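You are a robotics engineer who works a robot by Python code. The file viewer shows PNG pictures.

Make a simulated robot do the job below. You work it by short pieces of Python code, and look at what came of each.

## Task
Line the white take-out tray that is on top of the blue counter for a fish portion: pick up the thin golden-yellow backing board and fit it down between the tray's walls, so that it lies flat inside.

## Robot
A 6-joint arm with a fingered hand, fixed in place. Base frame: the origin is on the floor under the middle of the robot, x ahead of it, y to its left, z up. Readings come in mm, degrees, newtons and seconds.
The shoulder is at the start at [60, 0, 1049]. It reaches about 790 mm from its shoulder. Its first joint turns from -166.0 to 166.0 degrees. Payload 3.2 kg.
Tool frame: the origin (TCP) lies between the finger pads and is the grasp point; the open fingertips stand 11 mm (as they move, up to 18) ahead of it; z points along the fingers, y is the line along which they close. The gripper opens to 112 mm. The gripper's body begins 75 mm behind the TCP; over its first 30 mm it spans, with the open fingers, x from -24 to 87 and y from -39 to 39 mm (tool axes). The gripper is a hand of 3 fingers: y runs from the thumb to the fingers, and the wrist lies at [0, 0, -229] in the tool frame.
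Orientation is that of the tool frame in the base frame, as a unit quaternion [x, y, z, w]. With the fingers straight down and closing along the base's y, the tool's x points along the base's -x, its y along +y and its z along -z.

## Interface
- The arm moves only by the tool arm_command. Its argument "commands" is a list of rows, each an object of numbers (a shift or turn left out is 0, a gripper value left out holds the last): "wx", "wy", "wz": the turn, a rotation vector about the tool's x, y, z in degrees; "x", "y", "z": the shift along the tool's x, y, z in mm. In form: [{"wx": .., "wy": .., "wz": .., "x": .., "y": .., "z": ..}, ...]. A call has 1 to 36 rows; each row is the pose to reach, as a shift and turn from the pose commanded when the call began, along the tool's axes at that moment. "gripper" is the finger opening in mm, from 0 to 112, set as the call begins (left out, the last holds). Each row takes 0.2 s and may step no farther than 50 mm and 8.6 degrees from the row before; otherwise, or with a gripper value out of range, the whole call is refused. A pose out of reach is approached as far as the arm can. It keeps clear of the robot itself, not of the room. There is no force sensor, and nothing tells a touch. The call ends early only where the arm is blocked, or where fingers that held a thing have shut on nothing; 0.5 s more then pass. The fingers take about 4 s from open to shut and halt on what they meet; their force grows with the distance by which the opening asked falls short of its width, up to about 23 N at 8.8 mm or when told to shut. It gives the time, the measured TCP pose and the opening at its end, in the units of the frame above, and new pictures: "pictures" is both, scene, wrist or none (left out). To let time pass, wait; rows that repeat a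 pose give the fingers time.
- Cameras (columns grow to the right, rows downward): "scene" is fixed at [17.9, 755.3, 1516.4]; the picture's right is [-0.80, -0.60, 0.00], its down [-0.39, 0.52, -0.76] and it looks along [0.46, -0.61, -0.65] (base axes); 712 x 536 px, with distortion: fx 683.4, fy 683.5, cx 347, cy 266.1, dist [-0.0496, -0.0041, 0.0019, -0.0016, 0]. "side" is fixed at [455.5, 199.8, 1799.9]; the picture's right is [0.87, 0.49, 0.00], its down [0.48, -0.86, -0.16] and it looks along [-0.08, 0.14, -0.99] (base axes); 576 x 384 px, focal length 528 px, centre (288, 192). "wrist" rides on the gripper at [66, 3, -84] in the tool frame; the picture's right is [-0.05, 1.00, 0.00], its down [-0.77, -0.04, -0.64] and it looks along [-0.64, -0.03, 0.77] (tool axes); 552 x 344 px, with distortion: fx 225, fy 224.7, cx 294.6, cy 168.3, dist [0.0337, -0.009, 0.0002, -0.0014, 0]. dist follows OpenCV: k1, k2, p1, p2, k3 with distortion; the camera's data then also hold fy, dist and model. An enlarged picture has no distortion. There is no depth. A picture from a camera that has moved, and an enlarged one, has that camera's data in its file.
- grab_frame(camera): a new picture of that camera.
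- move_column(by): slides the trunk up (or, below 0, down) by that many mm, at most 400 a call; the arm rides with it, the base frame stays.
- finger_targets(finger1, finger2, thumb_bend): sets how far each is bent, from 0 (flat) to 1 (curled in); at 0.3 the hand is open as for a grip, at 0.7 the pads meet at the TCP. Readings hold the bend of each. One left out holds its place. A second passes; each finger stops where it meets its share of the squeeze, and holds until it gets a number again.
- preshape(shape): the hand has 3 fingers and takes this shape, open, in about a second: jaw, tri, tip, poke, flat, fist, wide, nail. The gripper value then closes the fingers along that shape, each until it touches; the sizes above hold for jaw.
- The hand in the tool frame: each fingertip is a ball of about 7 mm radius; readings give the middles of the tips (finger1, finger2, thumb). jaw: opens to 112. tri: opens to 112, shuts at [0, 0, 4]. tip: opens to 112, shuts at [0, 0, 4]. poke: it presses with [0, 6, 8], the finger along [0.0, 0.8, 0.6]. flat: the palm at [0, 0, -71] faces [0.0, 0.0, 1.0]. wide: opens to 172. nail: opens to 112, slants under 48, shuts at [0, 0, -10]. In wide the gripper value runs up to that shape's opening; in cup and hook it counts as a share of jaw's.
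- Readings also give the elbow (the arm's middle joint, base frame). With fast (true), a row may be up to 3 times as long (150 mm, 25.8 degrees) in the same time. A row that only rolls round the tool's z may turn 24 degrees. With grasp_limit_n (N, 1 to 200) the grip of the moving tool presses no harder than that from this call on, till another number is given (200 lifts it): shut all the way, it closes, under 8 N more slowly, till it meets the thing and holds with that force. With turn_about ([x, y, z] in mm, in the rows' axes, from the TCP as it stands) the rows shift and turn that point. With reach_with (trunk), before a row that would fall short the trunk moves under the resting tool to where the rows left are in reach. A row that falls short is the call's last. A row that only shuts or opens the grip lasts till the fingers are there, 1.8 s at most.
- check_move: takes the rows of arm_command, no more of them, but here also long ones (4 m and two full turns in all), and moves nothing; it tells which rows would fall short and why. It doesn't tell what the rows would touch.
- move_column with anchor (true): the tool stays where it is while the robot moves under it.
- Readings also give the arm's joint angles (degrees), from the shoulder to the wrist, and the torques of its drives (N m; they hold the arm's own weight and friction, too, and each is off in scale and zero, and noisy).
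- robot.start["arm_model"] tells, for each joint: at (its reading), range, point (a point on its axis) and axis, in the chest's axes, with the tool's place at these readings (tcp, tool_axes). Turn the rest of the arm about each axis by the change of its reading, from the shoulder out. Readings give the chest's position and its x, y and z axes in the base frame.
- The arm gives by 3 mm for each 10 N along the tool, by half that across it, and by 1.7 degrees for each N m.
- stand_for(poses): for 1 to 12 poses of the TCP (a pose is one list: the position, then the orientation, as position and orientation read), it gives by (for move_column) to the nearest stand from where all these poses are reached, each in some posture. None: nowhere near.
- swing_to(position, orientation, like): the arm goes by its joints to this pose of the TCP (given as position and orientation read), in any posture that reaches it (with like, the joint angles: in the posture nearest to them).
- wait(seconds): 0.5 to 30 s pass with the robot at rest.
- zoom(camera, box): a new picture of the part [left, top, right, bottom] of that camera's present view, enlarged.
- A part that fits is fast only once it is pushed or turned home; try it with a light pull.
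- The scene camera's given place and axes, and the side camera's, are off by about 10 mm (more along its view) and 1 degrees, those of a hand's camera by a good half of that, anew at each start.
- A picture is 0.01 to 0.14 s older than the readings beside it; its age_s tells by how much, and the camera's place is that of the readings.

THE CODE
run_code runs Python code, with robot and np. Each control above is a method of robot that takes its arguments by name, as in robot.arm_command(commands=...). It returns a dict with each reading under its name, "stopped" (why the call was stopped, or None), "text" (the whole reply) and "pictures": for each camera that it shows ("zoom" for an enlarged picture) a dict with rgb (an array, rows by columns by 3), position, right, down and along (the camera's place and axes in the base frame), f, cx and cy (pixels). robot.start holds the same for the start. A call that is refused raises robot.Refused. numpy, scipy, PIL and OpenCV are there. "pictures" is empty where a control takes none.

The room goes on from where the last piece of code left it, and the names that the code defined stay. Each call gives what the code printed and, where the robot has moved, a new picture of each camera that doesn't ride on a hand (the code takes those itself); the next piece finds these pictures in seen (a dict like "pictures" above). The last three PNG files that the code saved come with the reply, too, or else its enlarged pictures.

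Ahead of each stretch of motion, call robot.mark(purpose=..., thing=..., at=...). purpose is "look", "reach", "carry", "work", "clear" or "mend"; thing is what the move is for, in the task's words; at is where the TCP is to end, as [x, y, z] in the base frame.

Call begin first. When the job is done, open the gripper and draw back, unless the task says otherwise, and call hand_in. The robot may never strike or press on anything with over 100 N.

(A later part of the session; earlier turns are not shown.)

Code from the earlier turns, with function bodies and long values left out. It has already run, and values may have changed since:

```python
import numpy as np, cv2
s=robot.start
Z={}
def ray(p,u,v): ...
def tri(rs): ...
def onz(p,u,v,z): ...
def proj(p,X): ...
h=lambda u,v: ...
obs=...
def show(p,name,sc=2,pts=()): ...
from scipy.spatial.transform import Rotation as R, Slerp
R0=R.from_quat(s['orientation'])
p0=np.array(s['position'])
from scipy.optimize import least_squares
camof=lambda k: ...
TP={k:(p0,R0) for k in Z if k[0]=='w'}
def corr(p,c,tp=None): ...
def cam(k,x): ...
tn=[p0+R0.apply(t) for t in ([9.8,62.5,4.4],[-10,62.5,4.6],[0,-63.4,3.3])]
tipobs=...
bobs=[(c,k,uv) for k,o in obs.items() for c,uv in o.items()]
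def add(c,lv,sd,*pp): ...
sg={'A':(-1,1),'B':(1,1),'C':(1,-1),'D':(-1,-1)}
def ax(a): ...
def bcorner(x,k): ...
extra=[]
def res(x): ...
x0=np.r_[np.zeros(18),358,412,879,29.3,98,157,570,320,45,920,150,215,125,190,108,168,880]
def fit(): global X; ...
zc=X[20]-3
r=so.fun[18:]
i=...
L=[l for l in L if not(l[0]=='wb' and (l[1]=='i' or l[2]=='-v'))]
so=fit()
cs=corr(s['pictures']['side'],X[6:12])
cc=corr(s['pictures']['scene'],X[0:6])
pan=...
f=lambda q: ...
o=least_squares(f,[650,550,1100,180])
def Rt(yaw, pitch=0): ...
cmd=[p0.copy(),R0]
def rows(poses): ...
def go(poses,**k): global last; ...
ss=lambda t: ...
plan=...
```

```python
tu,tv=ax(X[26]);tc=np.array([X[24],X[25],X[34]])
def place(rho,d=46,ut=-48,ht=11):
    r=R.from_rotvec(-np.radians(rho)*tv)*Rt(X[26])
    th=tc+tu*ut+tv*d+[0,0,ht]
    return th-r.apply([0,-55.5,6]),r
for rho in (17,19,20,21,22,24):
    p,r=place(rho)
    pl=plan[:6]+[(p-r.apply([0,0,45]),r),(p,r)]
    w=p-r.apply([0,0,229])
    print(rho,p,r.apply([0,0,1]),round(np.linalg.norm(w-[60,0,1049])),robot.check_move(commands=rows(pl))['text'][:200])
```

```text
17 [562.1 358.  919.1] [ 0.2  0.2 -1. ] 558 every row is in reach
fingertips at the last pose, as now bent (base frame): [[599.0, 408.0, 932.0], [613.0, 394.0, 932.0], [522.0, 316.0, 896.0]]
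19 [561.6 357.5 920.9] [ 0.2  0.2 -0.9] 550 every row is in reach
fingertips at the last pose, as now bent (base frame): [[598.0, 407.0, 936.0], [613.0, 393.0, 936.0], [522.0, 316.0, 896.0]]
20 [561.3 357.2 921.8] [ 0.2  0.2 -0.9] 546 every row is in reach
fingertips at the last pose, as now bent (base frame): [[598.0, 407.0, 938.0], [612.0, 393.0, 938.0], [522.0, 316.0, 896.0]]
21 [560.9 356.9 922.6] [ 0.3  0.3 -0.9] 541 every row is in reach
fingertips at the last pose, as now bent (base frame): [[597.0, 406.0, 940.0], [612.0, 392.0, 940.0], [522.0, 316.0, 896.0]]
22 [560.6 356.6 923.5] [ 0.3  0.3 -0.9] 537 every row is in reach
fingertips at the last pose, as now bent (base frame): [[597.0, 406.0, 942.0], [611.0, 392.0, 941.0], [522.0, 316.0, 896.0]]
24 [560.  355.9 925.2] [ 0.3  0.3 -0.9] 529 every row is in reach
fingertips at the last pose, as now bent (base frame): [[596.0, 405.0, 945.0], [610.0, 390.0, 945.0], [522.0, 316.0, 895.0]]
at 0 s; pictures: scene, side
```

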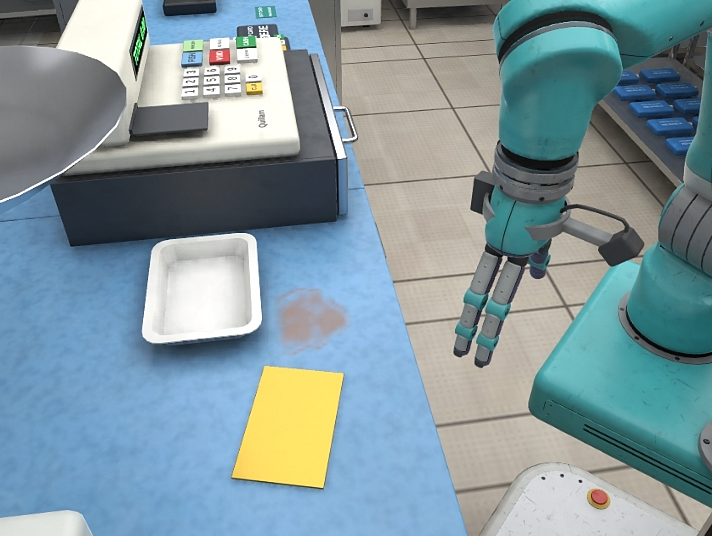

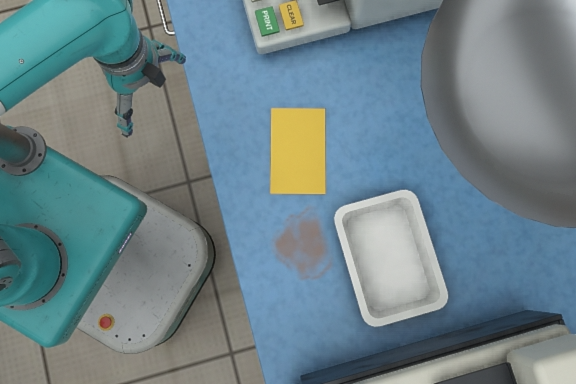

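```python
def bez(P,t):
    P=[np.array(p,float) for p in P]
    while len(P)>1:P=[a*(1-t)+b*t for a,b in zip(P,P[1:])]
    return P[0]
bc=X[18:21].copy()
tgt=np.array([bc[0],bc[1],925.])
robot.mark(purpose='reach',thing='golden-yellow backing board',at=[float(bc[0]),float(bc[1]),900.])
N=13
poses=[(bez([p0,[tgt[0],tgt[1],1050],tgt],ss(i/N)),Rt(90+(29.3-90)*ss(i/N))) for i in range(1,N+1)]
o=go(poses,gripper=64,pictures='wrist')
def pose(o): return (np.array(o['position']),R.from_quat(o['orientation']))
Z['w1']=o['pictures']['wrist'];TP['w1']=pose(o);o1=o
tw=lambda o:[pose(o)[0]+pose(o)[1].apply(t) for t in o['fingertips']]
show(cam('w1',X),'w1',2,[bcorner(X,k) for k in 'CD']+tw(o))
Z['s1']=robot.zoom(camera='scene',box=[200,330,380,500])['pictures']['zoom']
show(cam('s1',X),'s1',2,tw(o))
```

```text
cmd [364.2 412.7 925. ] stopped None
time_s: 3.1
position: [366.7, 414.2, 924.2]
orientation: [0.506, 0.863, -0.001, 0.0]
grip_width: 62.6
shape: jaw
bend: [0.47, 0.47, 0.49]
fingertips: [[10.5, 38.9, 3.7], [-9.9, 39.4, 3.9], [0.1, -39.1, 3.2]]
joint angles: [-53.5, 52.8, 0.0, 55.0, -25.0, 86.0, -0.7]
joint torques: [-0.27, -20.3, -0.06, -2.54, 0.0, -0.1, 0.04]
elbow: [214.3, 205.6, 1202.0]
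joints allow a turn about the tool's z of: [170.0, -170.0]
trunk travel left (down, up): [-532.0, 58.0]
chest position: [-0.7, 0.0, 1049.5]
chest axes: [[1.0, 0.0, 0.0], [0.0, 1.0, -0.0002], [0.0, 0.0002, 1.0]]
rot err [0.1, -0.06, 0.07]
at 3 s; pictures: scene, side, w1.png, s1.png
```

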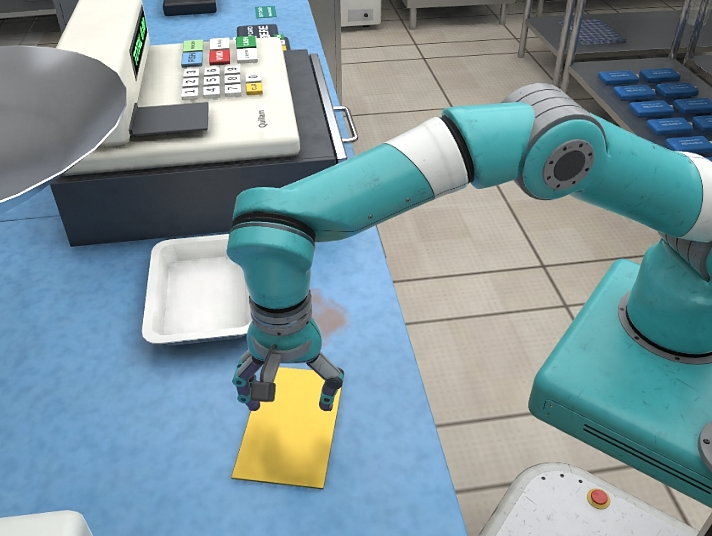

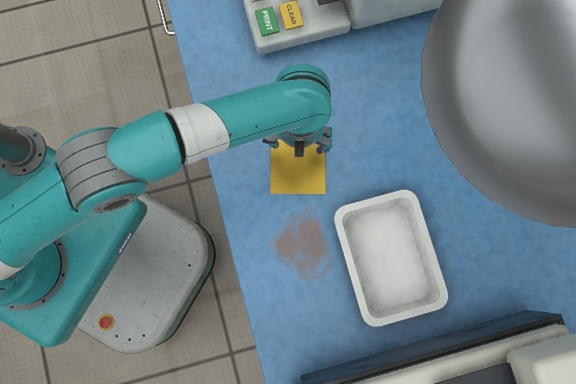

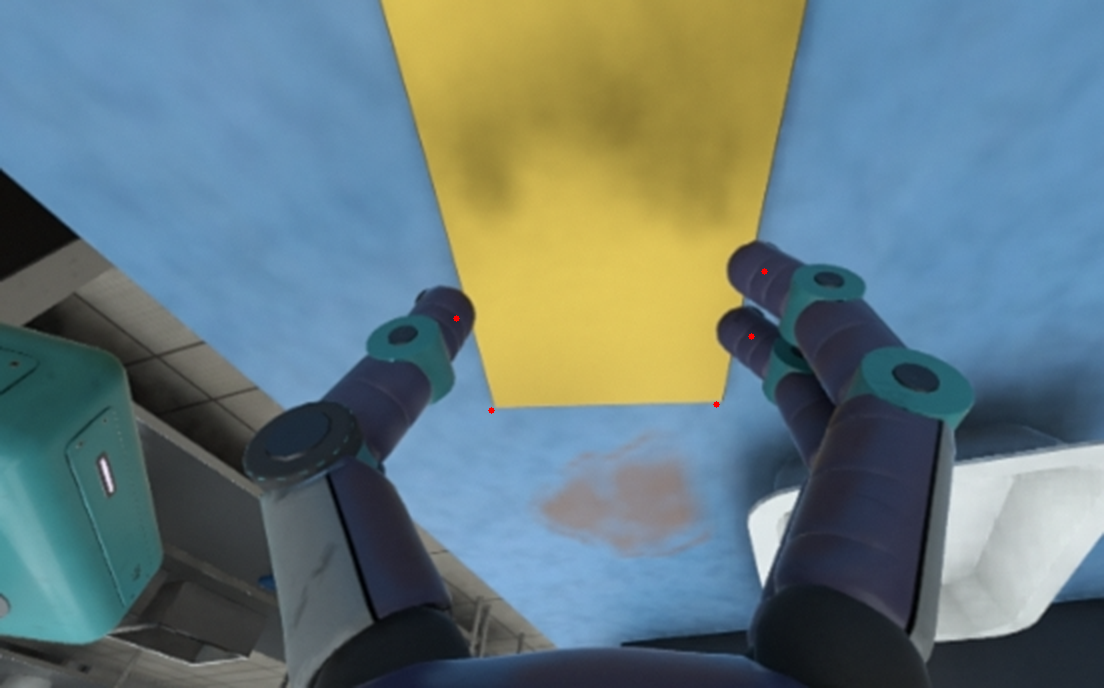

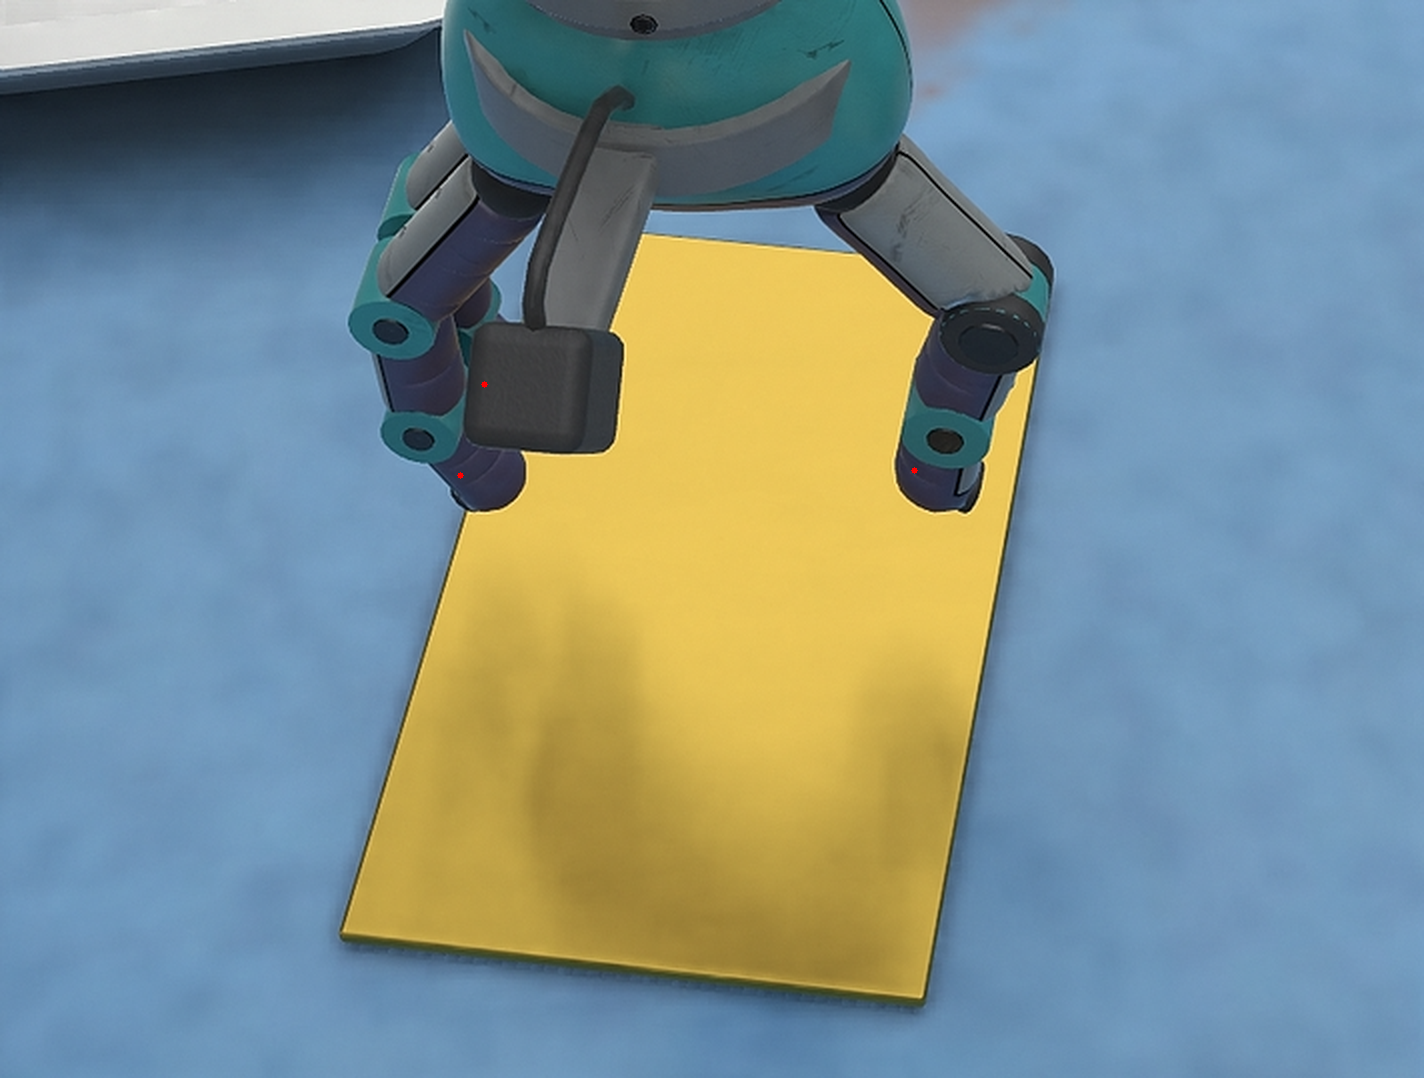

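```python
g=robot.grab_frame(camera='wrist');print(g['text'][:600]);print(g['pictures']['wrist']['position'],Z['w1']['position'])
Z['w1z']=robot.zoom(camera='wrist',box=[180,100,420,230])['pictures']['zoom'];TP['w1z']=pose(o1)
print(Z['w1z']['position'])
show(cam('w1z',X),'w1z',2,[bcorner(X,k) for k in 'CD']+tw(o1))
Z['d1']=robot.zoom(camera='side',box=[250,110,350,200])['pictures']['zoom']
show(cam('d1',X),'d1',2,tw(o1))
Z['w1y']=robot.zoom(camera='wrist',box=[170,0,430,150])['pictures']['zoom'];TP['w1y']=pose(o1)
show(cam('w1y',X),'w1y',2)
```

```text
taken
[ 335.3  474.  1008.9] [ 335.3  474.  1008.9]
[ 335.3  474.  1008.9]
at 3 s; pictures: w1z.png, d1.png, w1y.png
```

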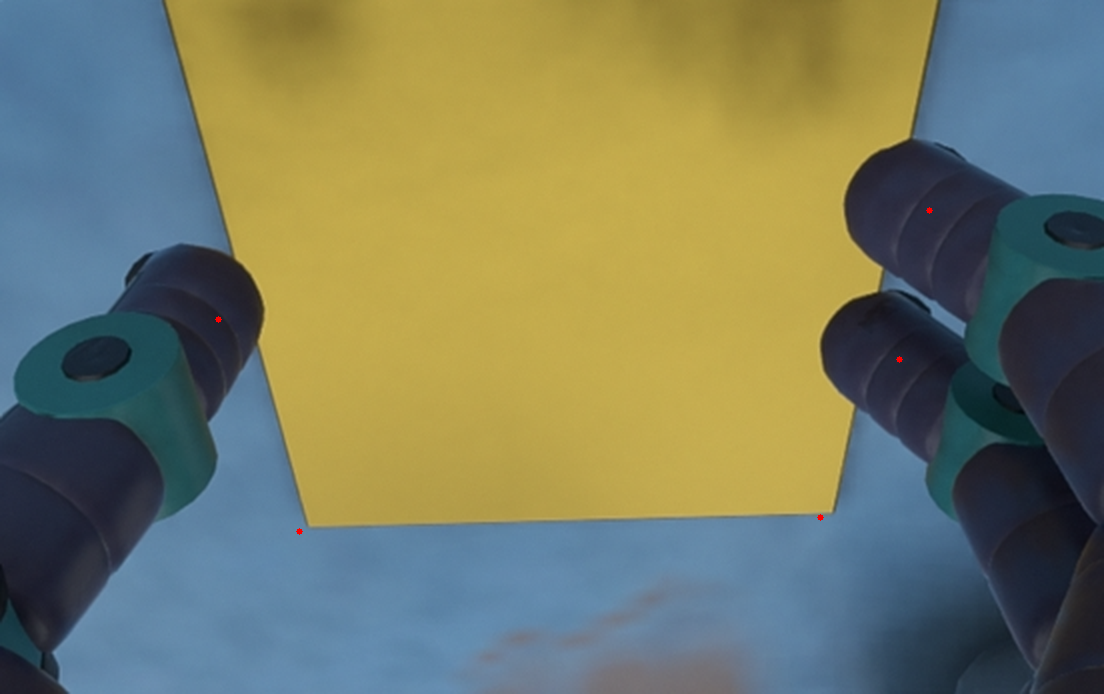

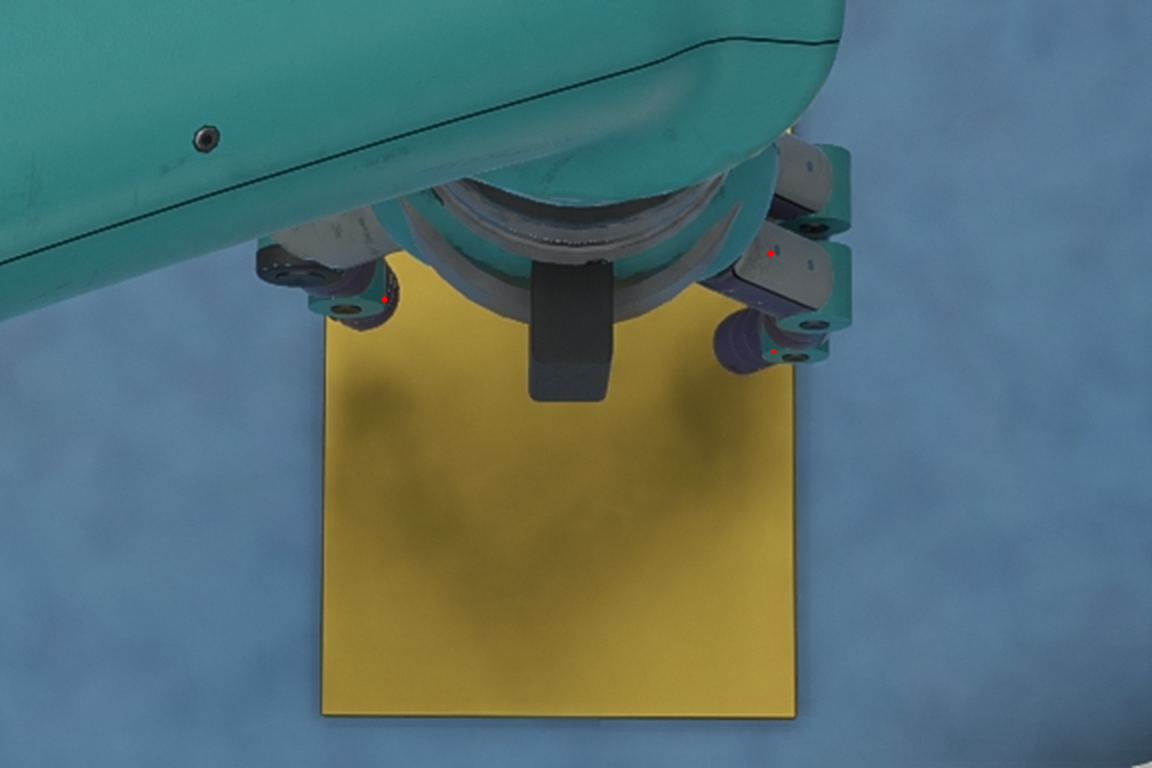

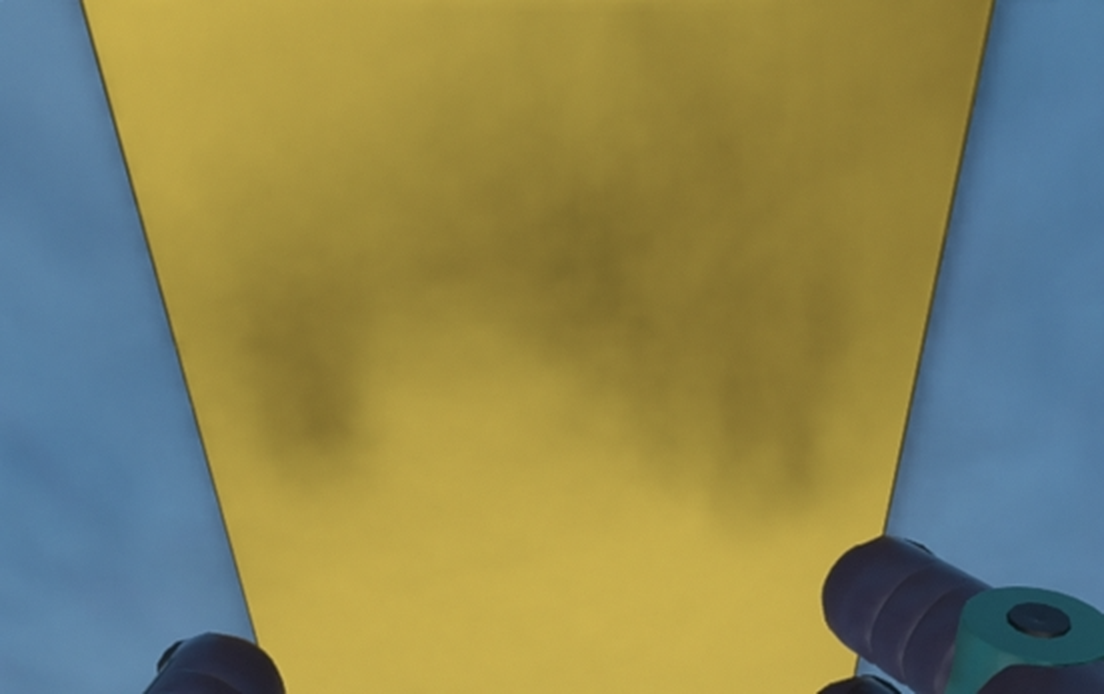

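```python
t1=tw(o1)
def ex1(x):
    dp=x[35:38]; r=list(dp/1.2)
    def c_(k):
        c=cam(k,x)
        if k[0]=='w': c['position']=c['position']+dp
        return c
    def mm(c,Xp,uv): return (proj(c,Xp)-uv)/c['f']*((Xp-c['position'])@c['along'])
    c=c_('w1z')
    r+=list(mm(c,bcorner(x,'D'),h(308,527))/.4)+list(mm(c,bcorner(x,'C'),h(834,513))/.4)
    u,v=ax(x[21]);c2=c_('w1y')
    for uv,sn in[((82,2),-1),((256,635),-1),((993,2),1),((886,530),1)]:
        r.append(((onz(c2,*h(*uv),x[20])-x[18:21])@u*sn-x[22]/2)/.4)
    dt=x[38:47].reshape(3,3);dm=x[47:50];r+=list(dt.ravel()/.8)+list(dm/1.5)
    for k,i,uv in[('w1z',2,(195,312)),('w1z',0,(915,207)),('w1z',1,(884,352)),('s1',0,(484,469)),('s1',2,(937,470)),('d1',1,(746,342)),('d1',2,(366,295))]:
        r+=list(mm(c_(k),t1[i]+dt[i]+dm,h(*uv))/.6)
    return r
extra=[ex1];x0=np.r_[X[:35],np.zeros(15)]
so=fit()
print([t1[i]+X[38:47].reshape(3,3)[i]+X[47:50] for i in range(3)])
```

```text
cams [[ 4.9  1.8  1.3 -0.  -0.7 -0.2]
 [ 0.5  3.3  9.6  0.1 -0.5  0.3]
 [ 2.9 -1.5 -6.   0.3 -0.3  0.2]]
board [365.9 413.9 882.4  29.3  98.7 158.2] [1.  0.9 1.2 0.2 0.4 0.6]
tray [595.8 324.   45.  909.9 149.9 208.9 125.1 184.7 108.  167.  884.6  -0.1
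  -0.6  -1.    0.1  -0.3   0.2  -0.8   0.2   0.    0.1   0.   -0.2  -2.5
  -0.4   0.2] [1.8 1.5 0.2 1.4 0.7 1.  0.7 0.9 1.1 1.5 1.7 0.9 1.  1.  0.7 0.6 0.8 0.8
 0.6 0.7 0.6 0.6 0.7 1.1 0.9 1.1]
rms 0.561800130483984 2.7021576646809184
[array([393.1, 441.7, 920.9]), array([402.6, 424.6, 920.5]), array([330.1, 394.8, 921.1])]
at 3 s; pictures: none, as the robot has not moved
```

```python
a=cmd[0].copy();b=np.array([365.2,412.9,891.0])
robot.mark(purpose='reach',thing='golden-yellow backing board',at=b.tolist())
o=go([(a+(b-a)*t,Rt(29.3)) for t in (.2,.5,.75,.9,.97,1)],pictures='wrist')
Z['w2']=o['pictures']['wrist'];TP['w2']=pose(o);o2=o
show(cam('w2',X),'w2',2,[bcorner(X,k) for k in 'CD']+tw(o))
Z['s2']=robot.zoom(camera='scene',box=[220,370,360,500])['pictures']['zoom']
show(cam('s2',X),'s2',2,tw(o))
```

```text
cmd [365.2 412.9 891. ] stopped None
time_s: 4.5
position: [367.2, 413.6, 894.5]
orientation: [0.506, 0.863, 0.003, 0.002]
grip_width: 62.1
shape: jaw
bend: [0.47, 0.47, 0.49]
fingertips: [[10.7, 37.4, 4.3], [-10.2, 37.7, 3.7], [0.1, -39.1, 3.2]]
joint angles: [-53.5, 54.4, 0.0, 58.6, -22.4, 78.7, 2.0]
joint torques: [-0.6, -13.87, 0.11, -1.03, 0.11, 0.11, 0.0]
elbow: [218.1, 207.7, 1196.4]
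joints allow a turn about the tool's z of: [170.0, -170.0]
trunk travel left (down, up): [-532.0, 58.0]
chest position: [-0.3, -0.3, 1049.1]
chest axes: [[1.0, 0.0, 0.0006], [0.0, 1.0, 0.0005], [-0.0006, -0.0005, 1.0]]
rot err [-0.41, -0.02, 0.07]
at 5 s; pictures: scene, side, w2.png, s2.png
```

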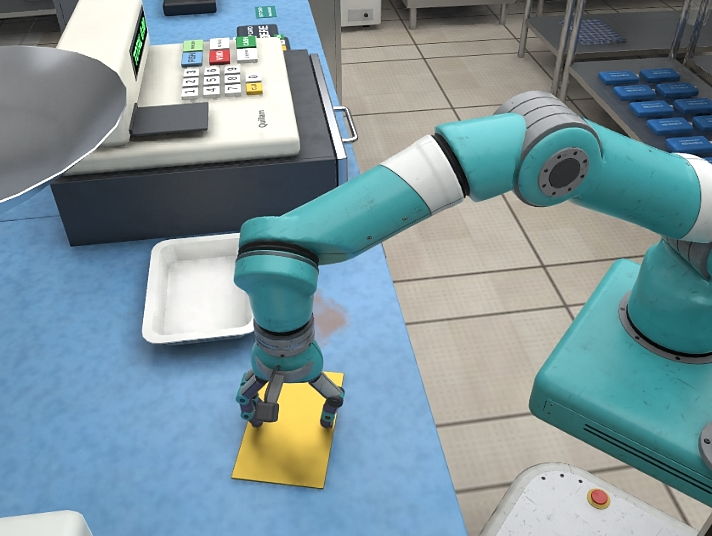

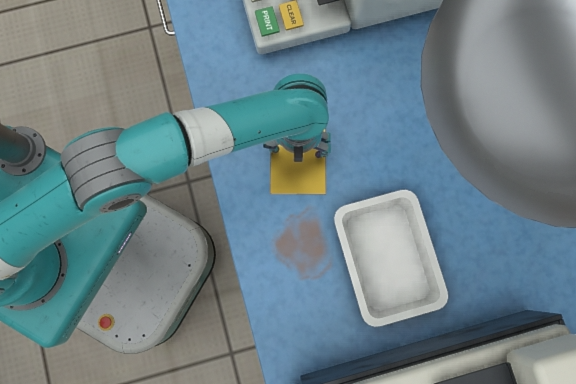

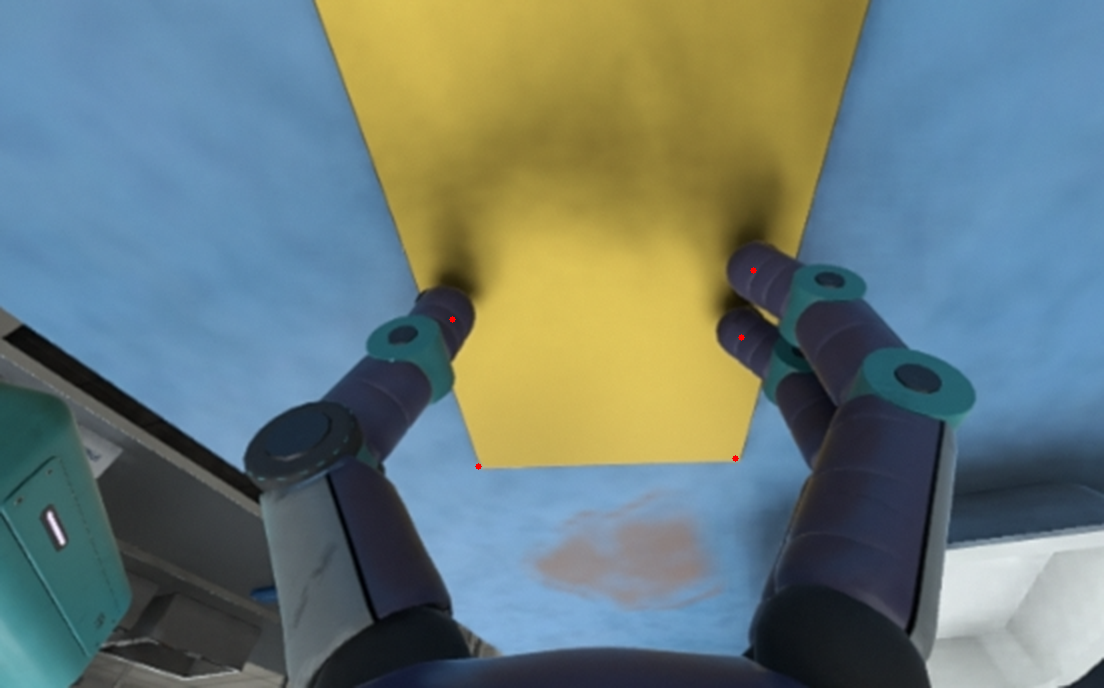

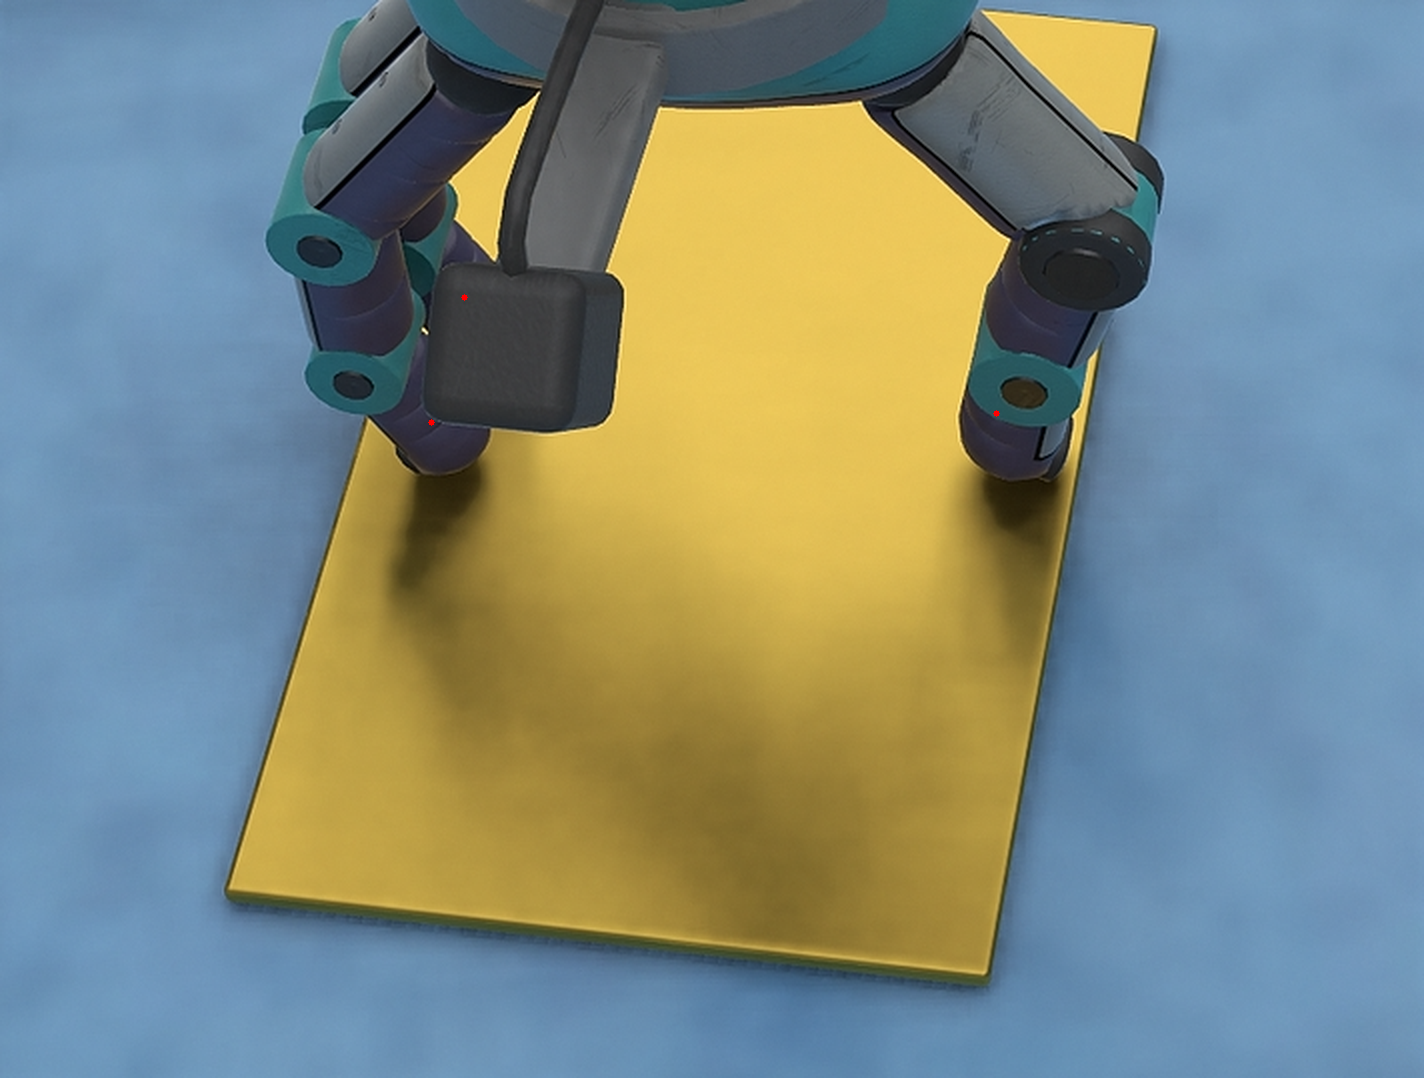

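```python
cs=corr(s['pictures']['side'],X[6:12]);cc=corr(s['pictures']['scene'],X[0:6])
zc=880
E=np.array([onz(cs,166,0,zc),onz(cs,264,383,zc),onz(cc,466,535,zc),onz(cc,375,215,zc),onz(cam('df',X),*h(790,2),zc),onz(cam('df',X),*h(982,766),zc),onz(cam('w2',X),*h(2,308),zc),onz(cam('w2',X),*h(265,490),zc)])
nin=np.array([np.cos(np.radians(45)),np.sin(np.radians(45)),0]);print(E,E@nin)
e0=np.median(E@nin)
dist=X[18:21]@nin-e0-25;print(e0,dist)
def trap(N,k=3):
    v=np.array([min(1,(i+.7)/k,(N-i-.3)/k) for i in range(N)]);return np.cumsum(v)/v.sum()
a=cmd[0].copy();b=a-nin*dist;b[2]=891.5
assert 125<dist<145 and np.ptp(E@nin)<9
robot.mark(purpose='work',thing='golden-yellow backing board',at=b.tolist())
o=go([(a+(b-a)*t,Rt(29.3+(135-29.3)*t)) for t in trap(17)],pictures='wrist')
Z['w3']=o['pictures']['wrist'];TP['w3']=pose(o);o3=o
show(cam('w3',X),'w3',2,tw(o))
```

```text
[[  4.8 545.4 880. ]
 [513.5  35.6 880. ]
 [138.1 415.4 880. ]
 [521.   26.3 880. ]
 [ 57.8 493.8 880. ]
 [211.2 338.7 880. ]
 [221.1 334.  880. ]
 [288.9 264.2 880. ]] [389.1 388.2 391.4 387.  390.  388.9 392.5 391.1]
389.5464125784251 136.89662534179416
cmd [268.4 316.1 891.5] stopped None
time_s: 8.3
position: [269.6, 318.5, 893.7]
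orientation: [-0.379, 0.925, 0.008, -0.001]
grip_width: 64.2
shape: jaw
bend: [0.47, 0.48, 0.47]
fingertips: [[10.0, 37.7, 4.0], [-10.5, 36.4, 5.4], [0.1, -39.9, 3.2]]
joint angles: [-56.1, 29.5, 0.0, 107.2, -11.9, 49.9, -92.4]
joint torques: [-0.86, -8.55, 0.13, -0.47, -0.18, 0.47, -0.07]
elbow: [157.3, 145.8, 1288.1]
joints allow a turn about the tool's z of: [260.0, -80.0]
trunk travel left (down, up): [-532.0, 58.0]
chest position: [0.1, -0.1, 1048.9]
chest axes: [[1.0, -0.0001, 0.0002], [0.0001, 1.0, 0.0002], [-0.0002, -0.0002, 1.0]]
rot err [-0.89, -0.25, 0.44]
at 8 s; pictures: scene, side, w3.png
```

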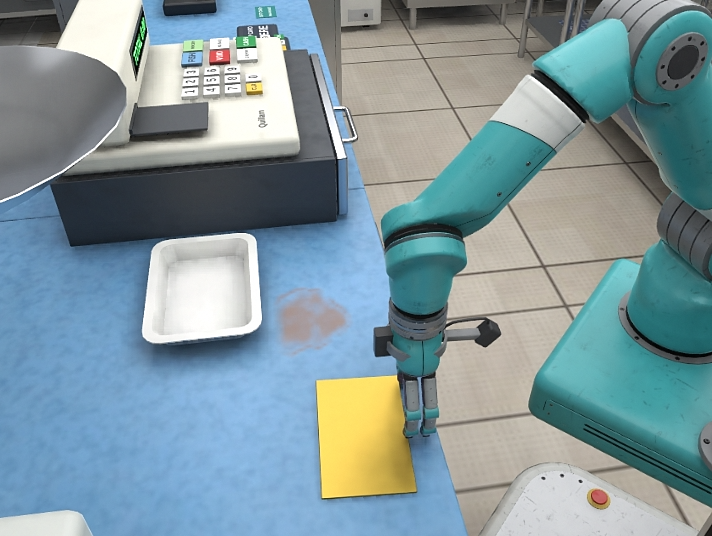

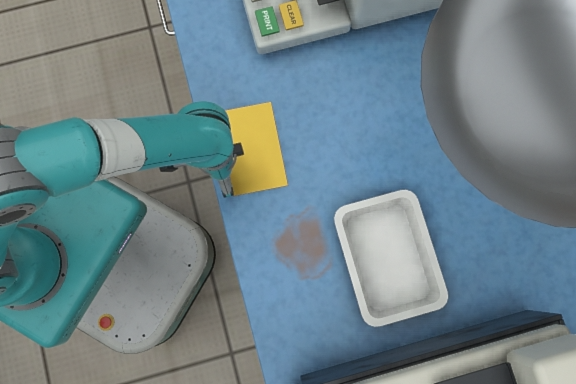

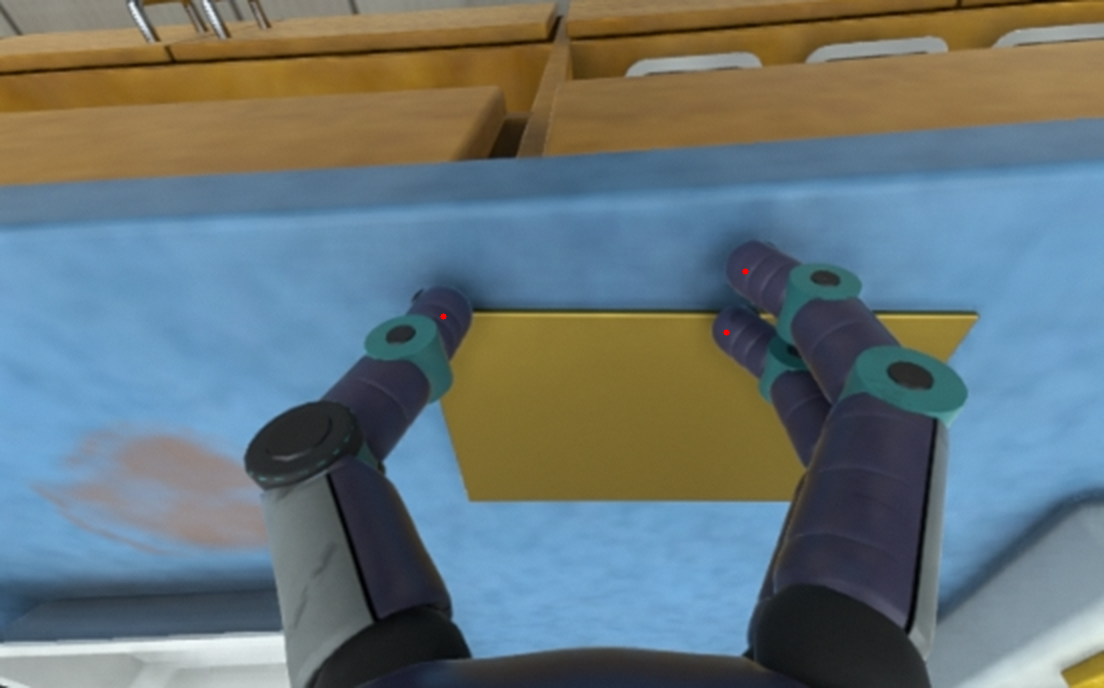

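```python
Z['s3']=robot.zoom(camera='scene',box=[300,360,470,510])['pictures']['zoom']
show(cam('s3',X),'s3',2,tw(o3))
Z['w3z']=robot.zoom(camera='wrist',box=[190,90,510,270])['pictures']['zoom'];TP['w3z']=pose(o3)
show(cam('w3z',X),'w3z',2,tw(o3))
Z['d3']=robot.zoom(camera='side',box=[200,90,310,210])['pictures']['zoom']
show(cam('d3',X),'d3',2,tw(o3))
```

```text
at 8 s; pictures: s3.png, w3z.png, d3.png
```

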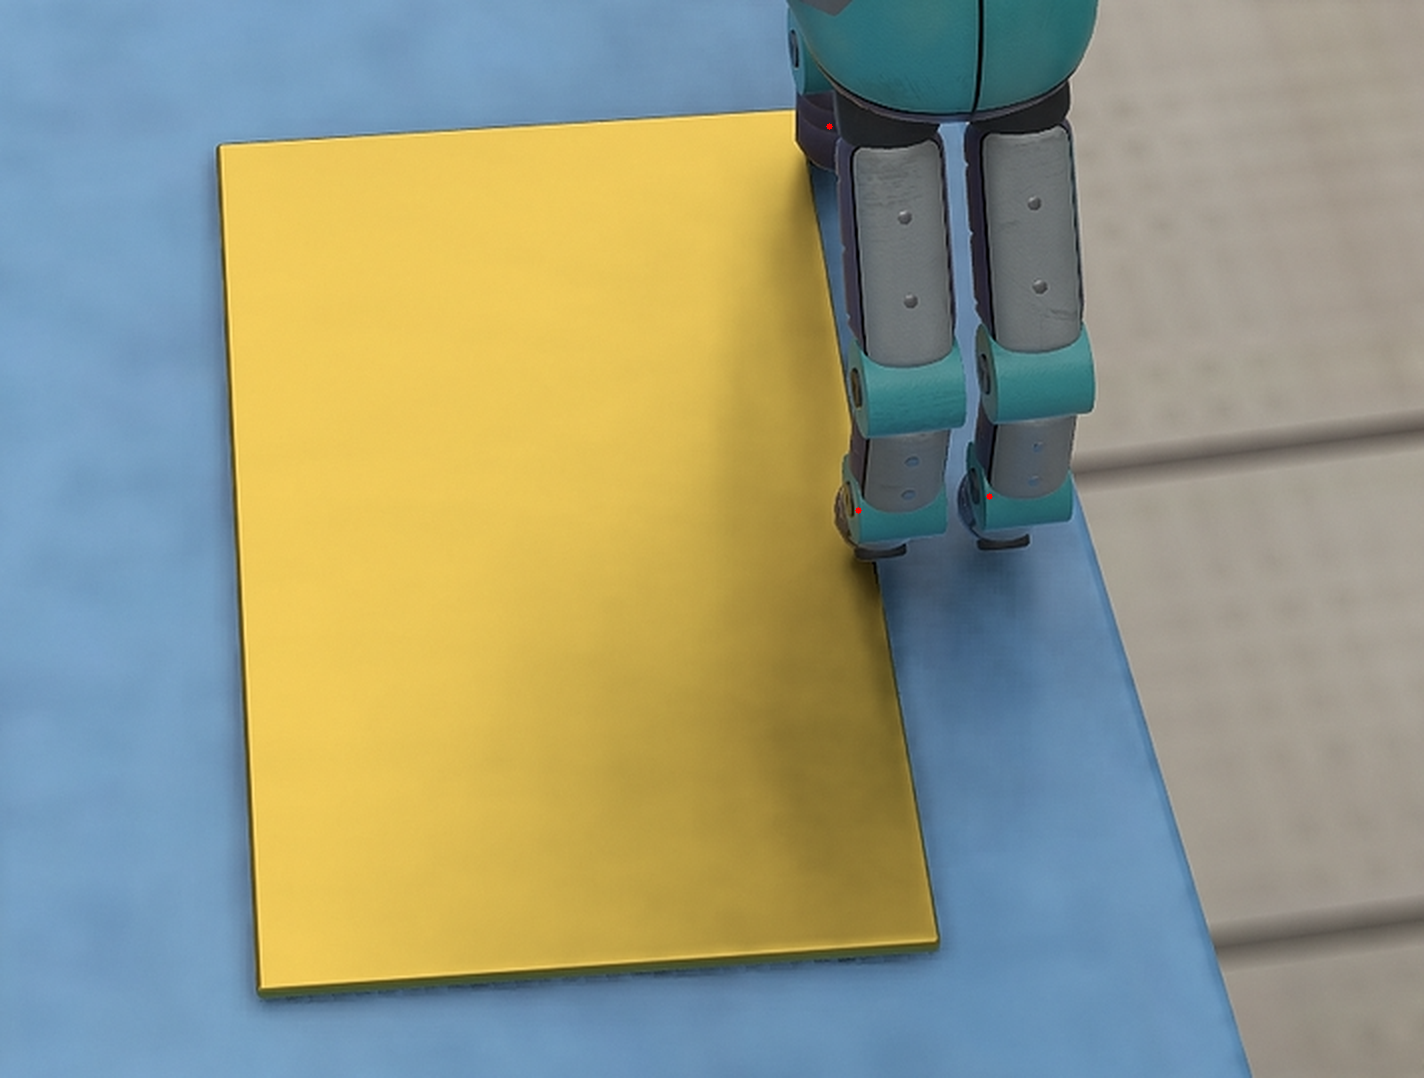

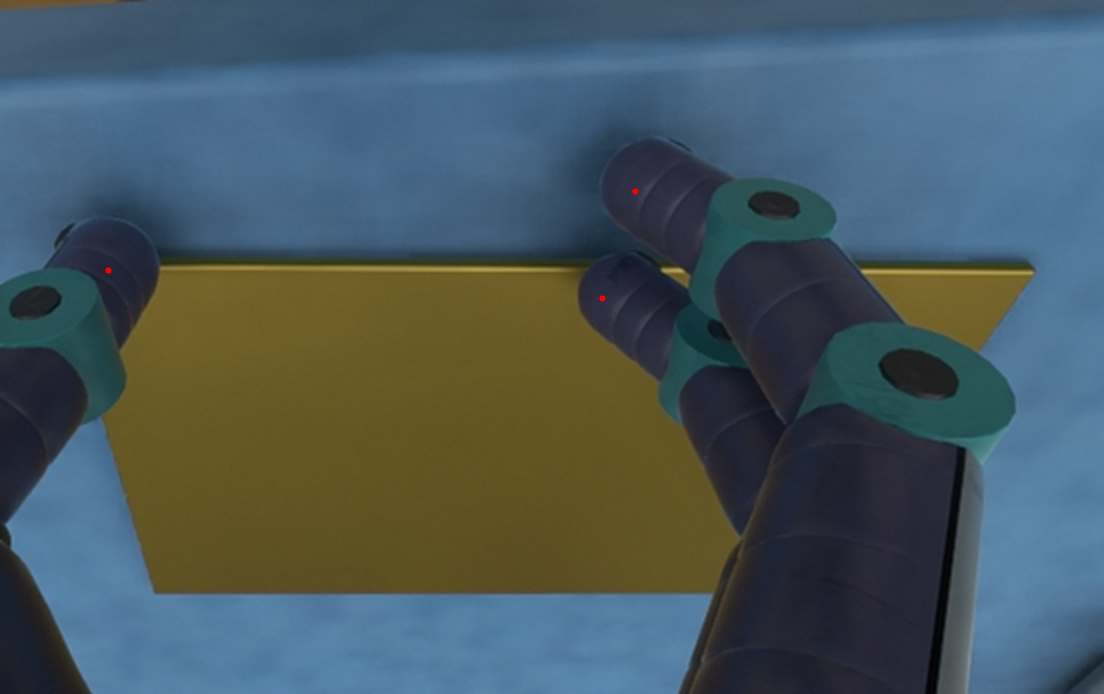

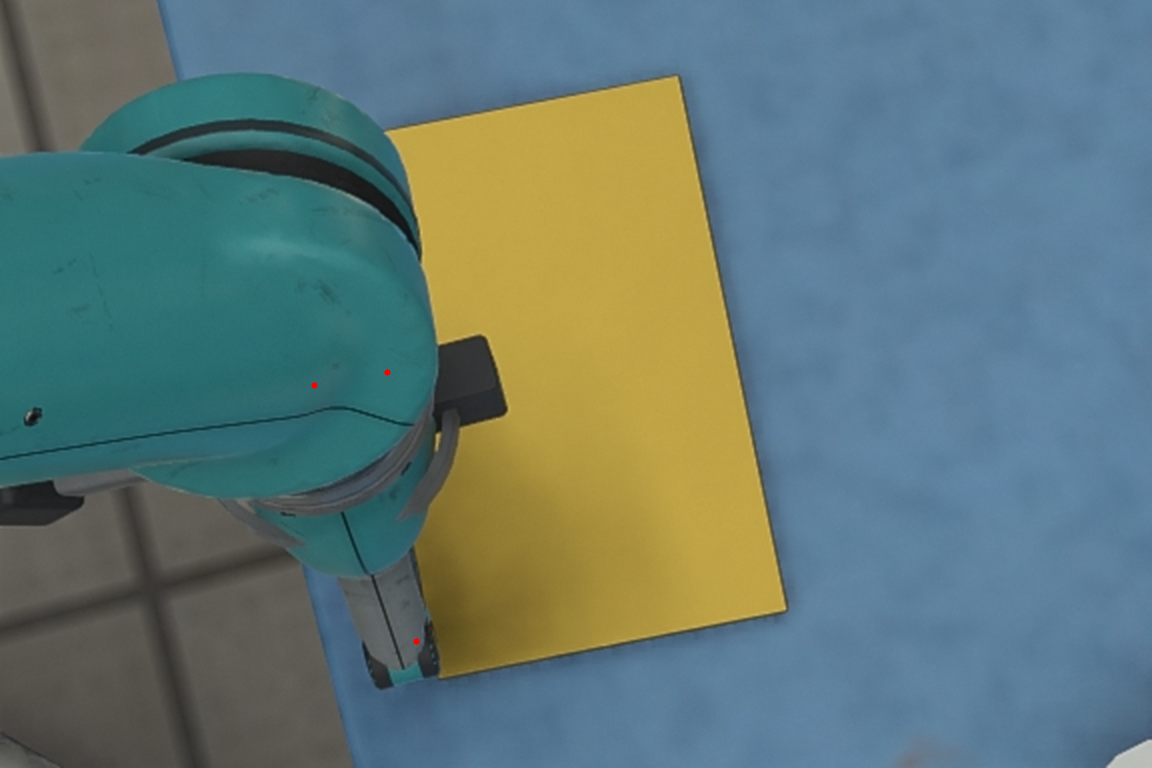

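```python
zb=X[20];BW,BL=X[22],X[23]
def fitboard(k,pts,z=None):
    c=cam(k,X);z=zb if z is None else z
    P={n:onz(c,*h(*uv),z) for n,uv in pts.items()}
    def f(q):
        u,v=ax(q[2]);return np.concatenate([(np.array([q[0],q[1],z])+sg[n][0]*u*BW/2+sg[n][1]*v*BL/2-p)[:2] for n,p in P.items()])
    o=least_squares(f,[300,350,80]);print(k,o.x,o.fun);return o.x
b1=fitboard('s3',{'C':(217,145),'B':(258,989),'A':(939,940)})
b2=fitboard('d3',{'B':(680,75),'C':(787,610)})
b3=fitboard('w3z',{'A':(1035,269),'C':(154,593)})
print([onz(cam('w3z',X),*h(*uv),880)@nin for uv in[(5,88),(550,54),(1100,22)]],[onz(cam('s3',X),*h(*uv),880)@nin for uv in[(1080,505),(1251,1076)]])
```

```text
s3 [292.5 376.9  41. ] [-0.3  0.2 -0.1 -0.3  0.4  0.1]
d3 [292.6 377.2  40.7] [ 0.1 -0.1 -0.1  0.1]
w3z [293.4 378.6  40.9] [ 1.7 -0.5 -1.7  0.5]
[np.float64(389.94571108462014), np.float64(389.7709193755408), np.float64(389.9259588690645)] [np.float64(389.895990957871), np.float64(389.6764229282609)]
at 8 s; pictures: none, as the robot has not moved
```

```python
bc=np.array([292.7,377.3,0]);by=40.9;D=46
u,v=ax(by)
a=cmd[0].copy();b=bc+v*D;b[2]=891.5
robot.mark(purpose='mend',thing='golden-yellow backing board',at=b.tolist())
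ts=np.r_[0,trap(14,2.2),1,1]
zs=np.r_[899,905,909,[911]*8,910,908,904,899.5,894.5,891.5]
poses=[(np.r_[(a+(b-a)*t)[:2],z],Rt(135+(by-135)*t)) for t,z in zip(ts,zs)]
print(len(ts),len(zs),np.diff(ts).max()*94)
o=go(poses,gripper=112,pictures='wrist')
Z['w4']=o['pictures']['wrist'];TP['w4']=pose(o);o4=o
show(cam('w4',X),'w4',2,tw(o))
Z['s4']=robot.zoom(camera='scene',box=[290,360,460,510])['pictures']['zoom']
show(cam('s4',X),'s4',2,tw(o))
```

```text
17 17 7.716417910447762
cmd [262.6 412.1 891.5] stopped None
time_s: 12.1
position: [262.4, 411.5, 892.1]
orientation: [0.415, 0.91, 0.0, -0.002]
grip_width: 112.0
shape: jaw
bend: [0.3, 0.3, 0.27]
fingertips: [[10.7, 63.2, 5.1], [-9.4, 62.1, 4.1], [0.3, -63.5, 3.8]]
joint angles: [-63.7, 42.6, 0.0, 82.5, -17.2, 64.2, 5.3]
joint torques: [0.0, -17.35, 0.28, -2.16, -0.03, -0.08, 0.0]
elbow: [156.6, 200.3, 1242.1]
joints allow a turn about the tool's z of: [160.0, -170.0]
trunk travel left (down, up): [-532.0, 58.0]
chest position: [0.0, 0.2, 1049.1]
chest axes: [[1.0, 0.0, 0.0001], [0.0, 1.0, -0.0002], [-0.0001, 0.0002, 1.0]]
rot err [0.1, 0.21, -0.07]
at 12 s; pictures: scene, side, w4.png, s4.png
```

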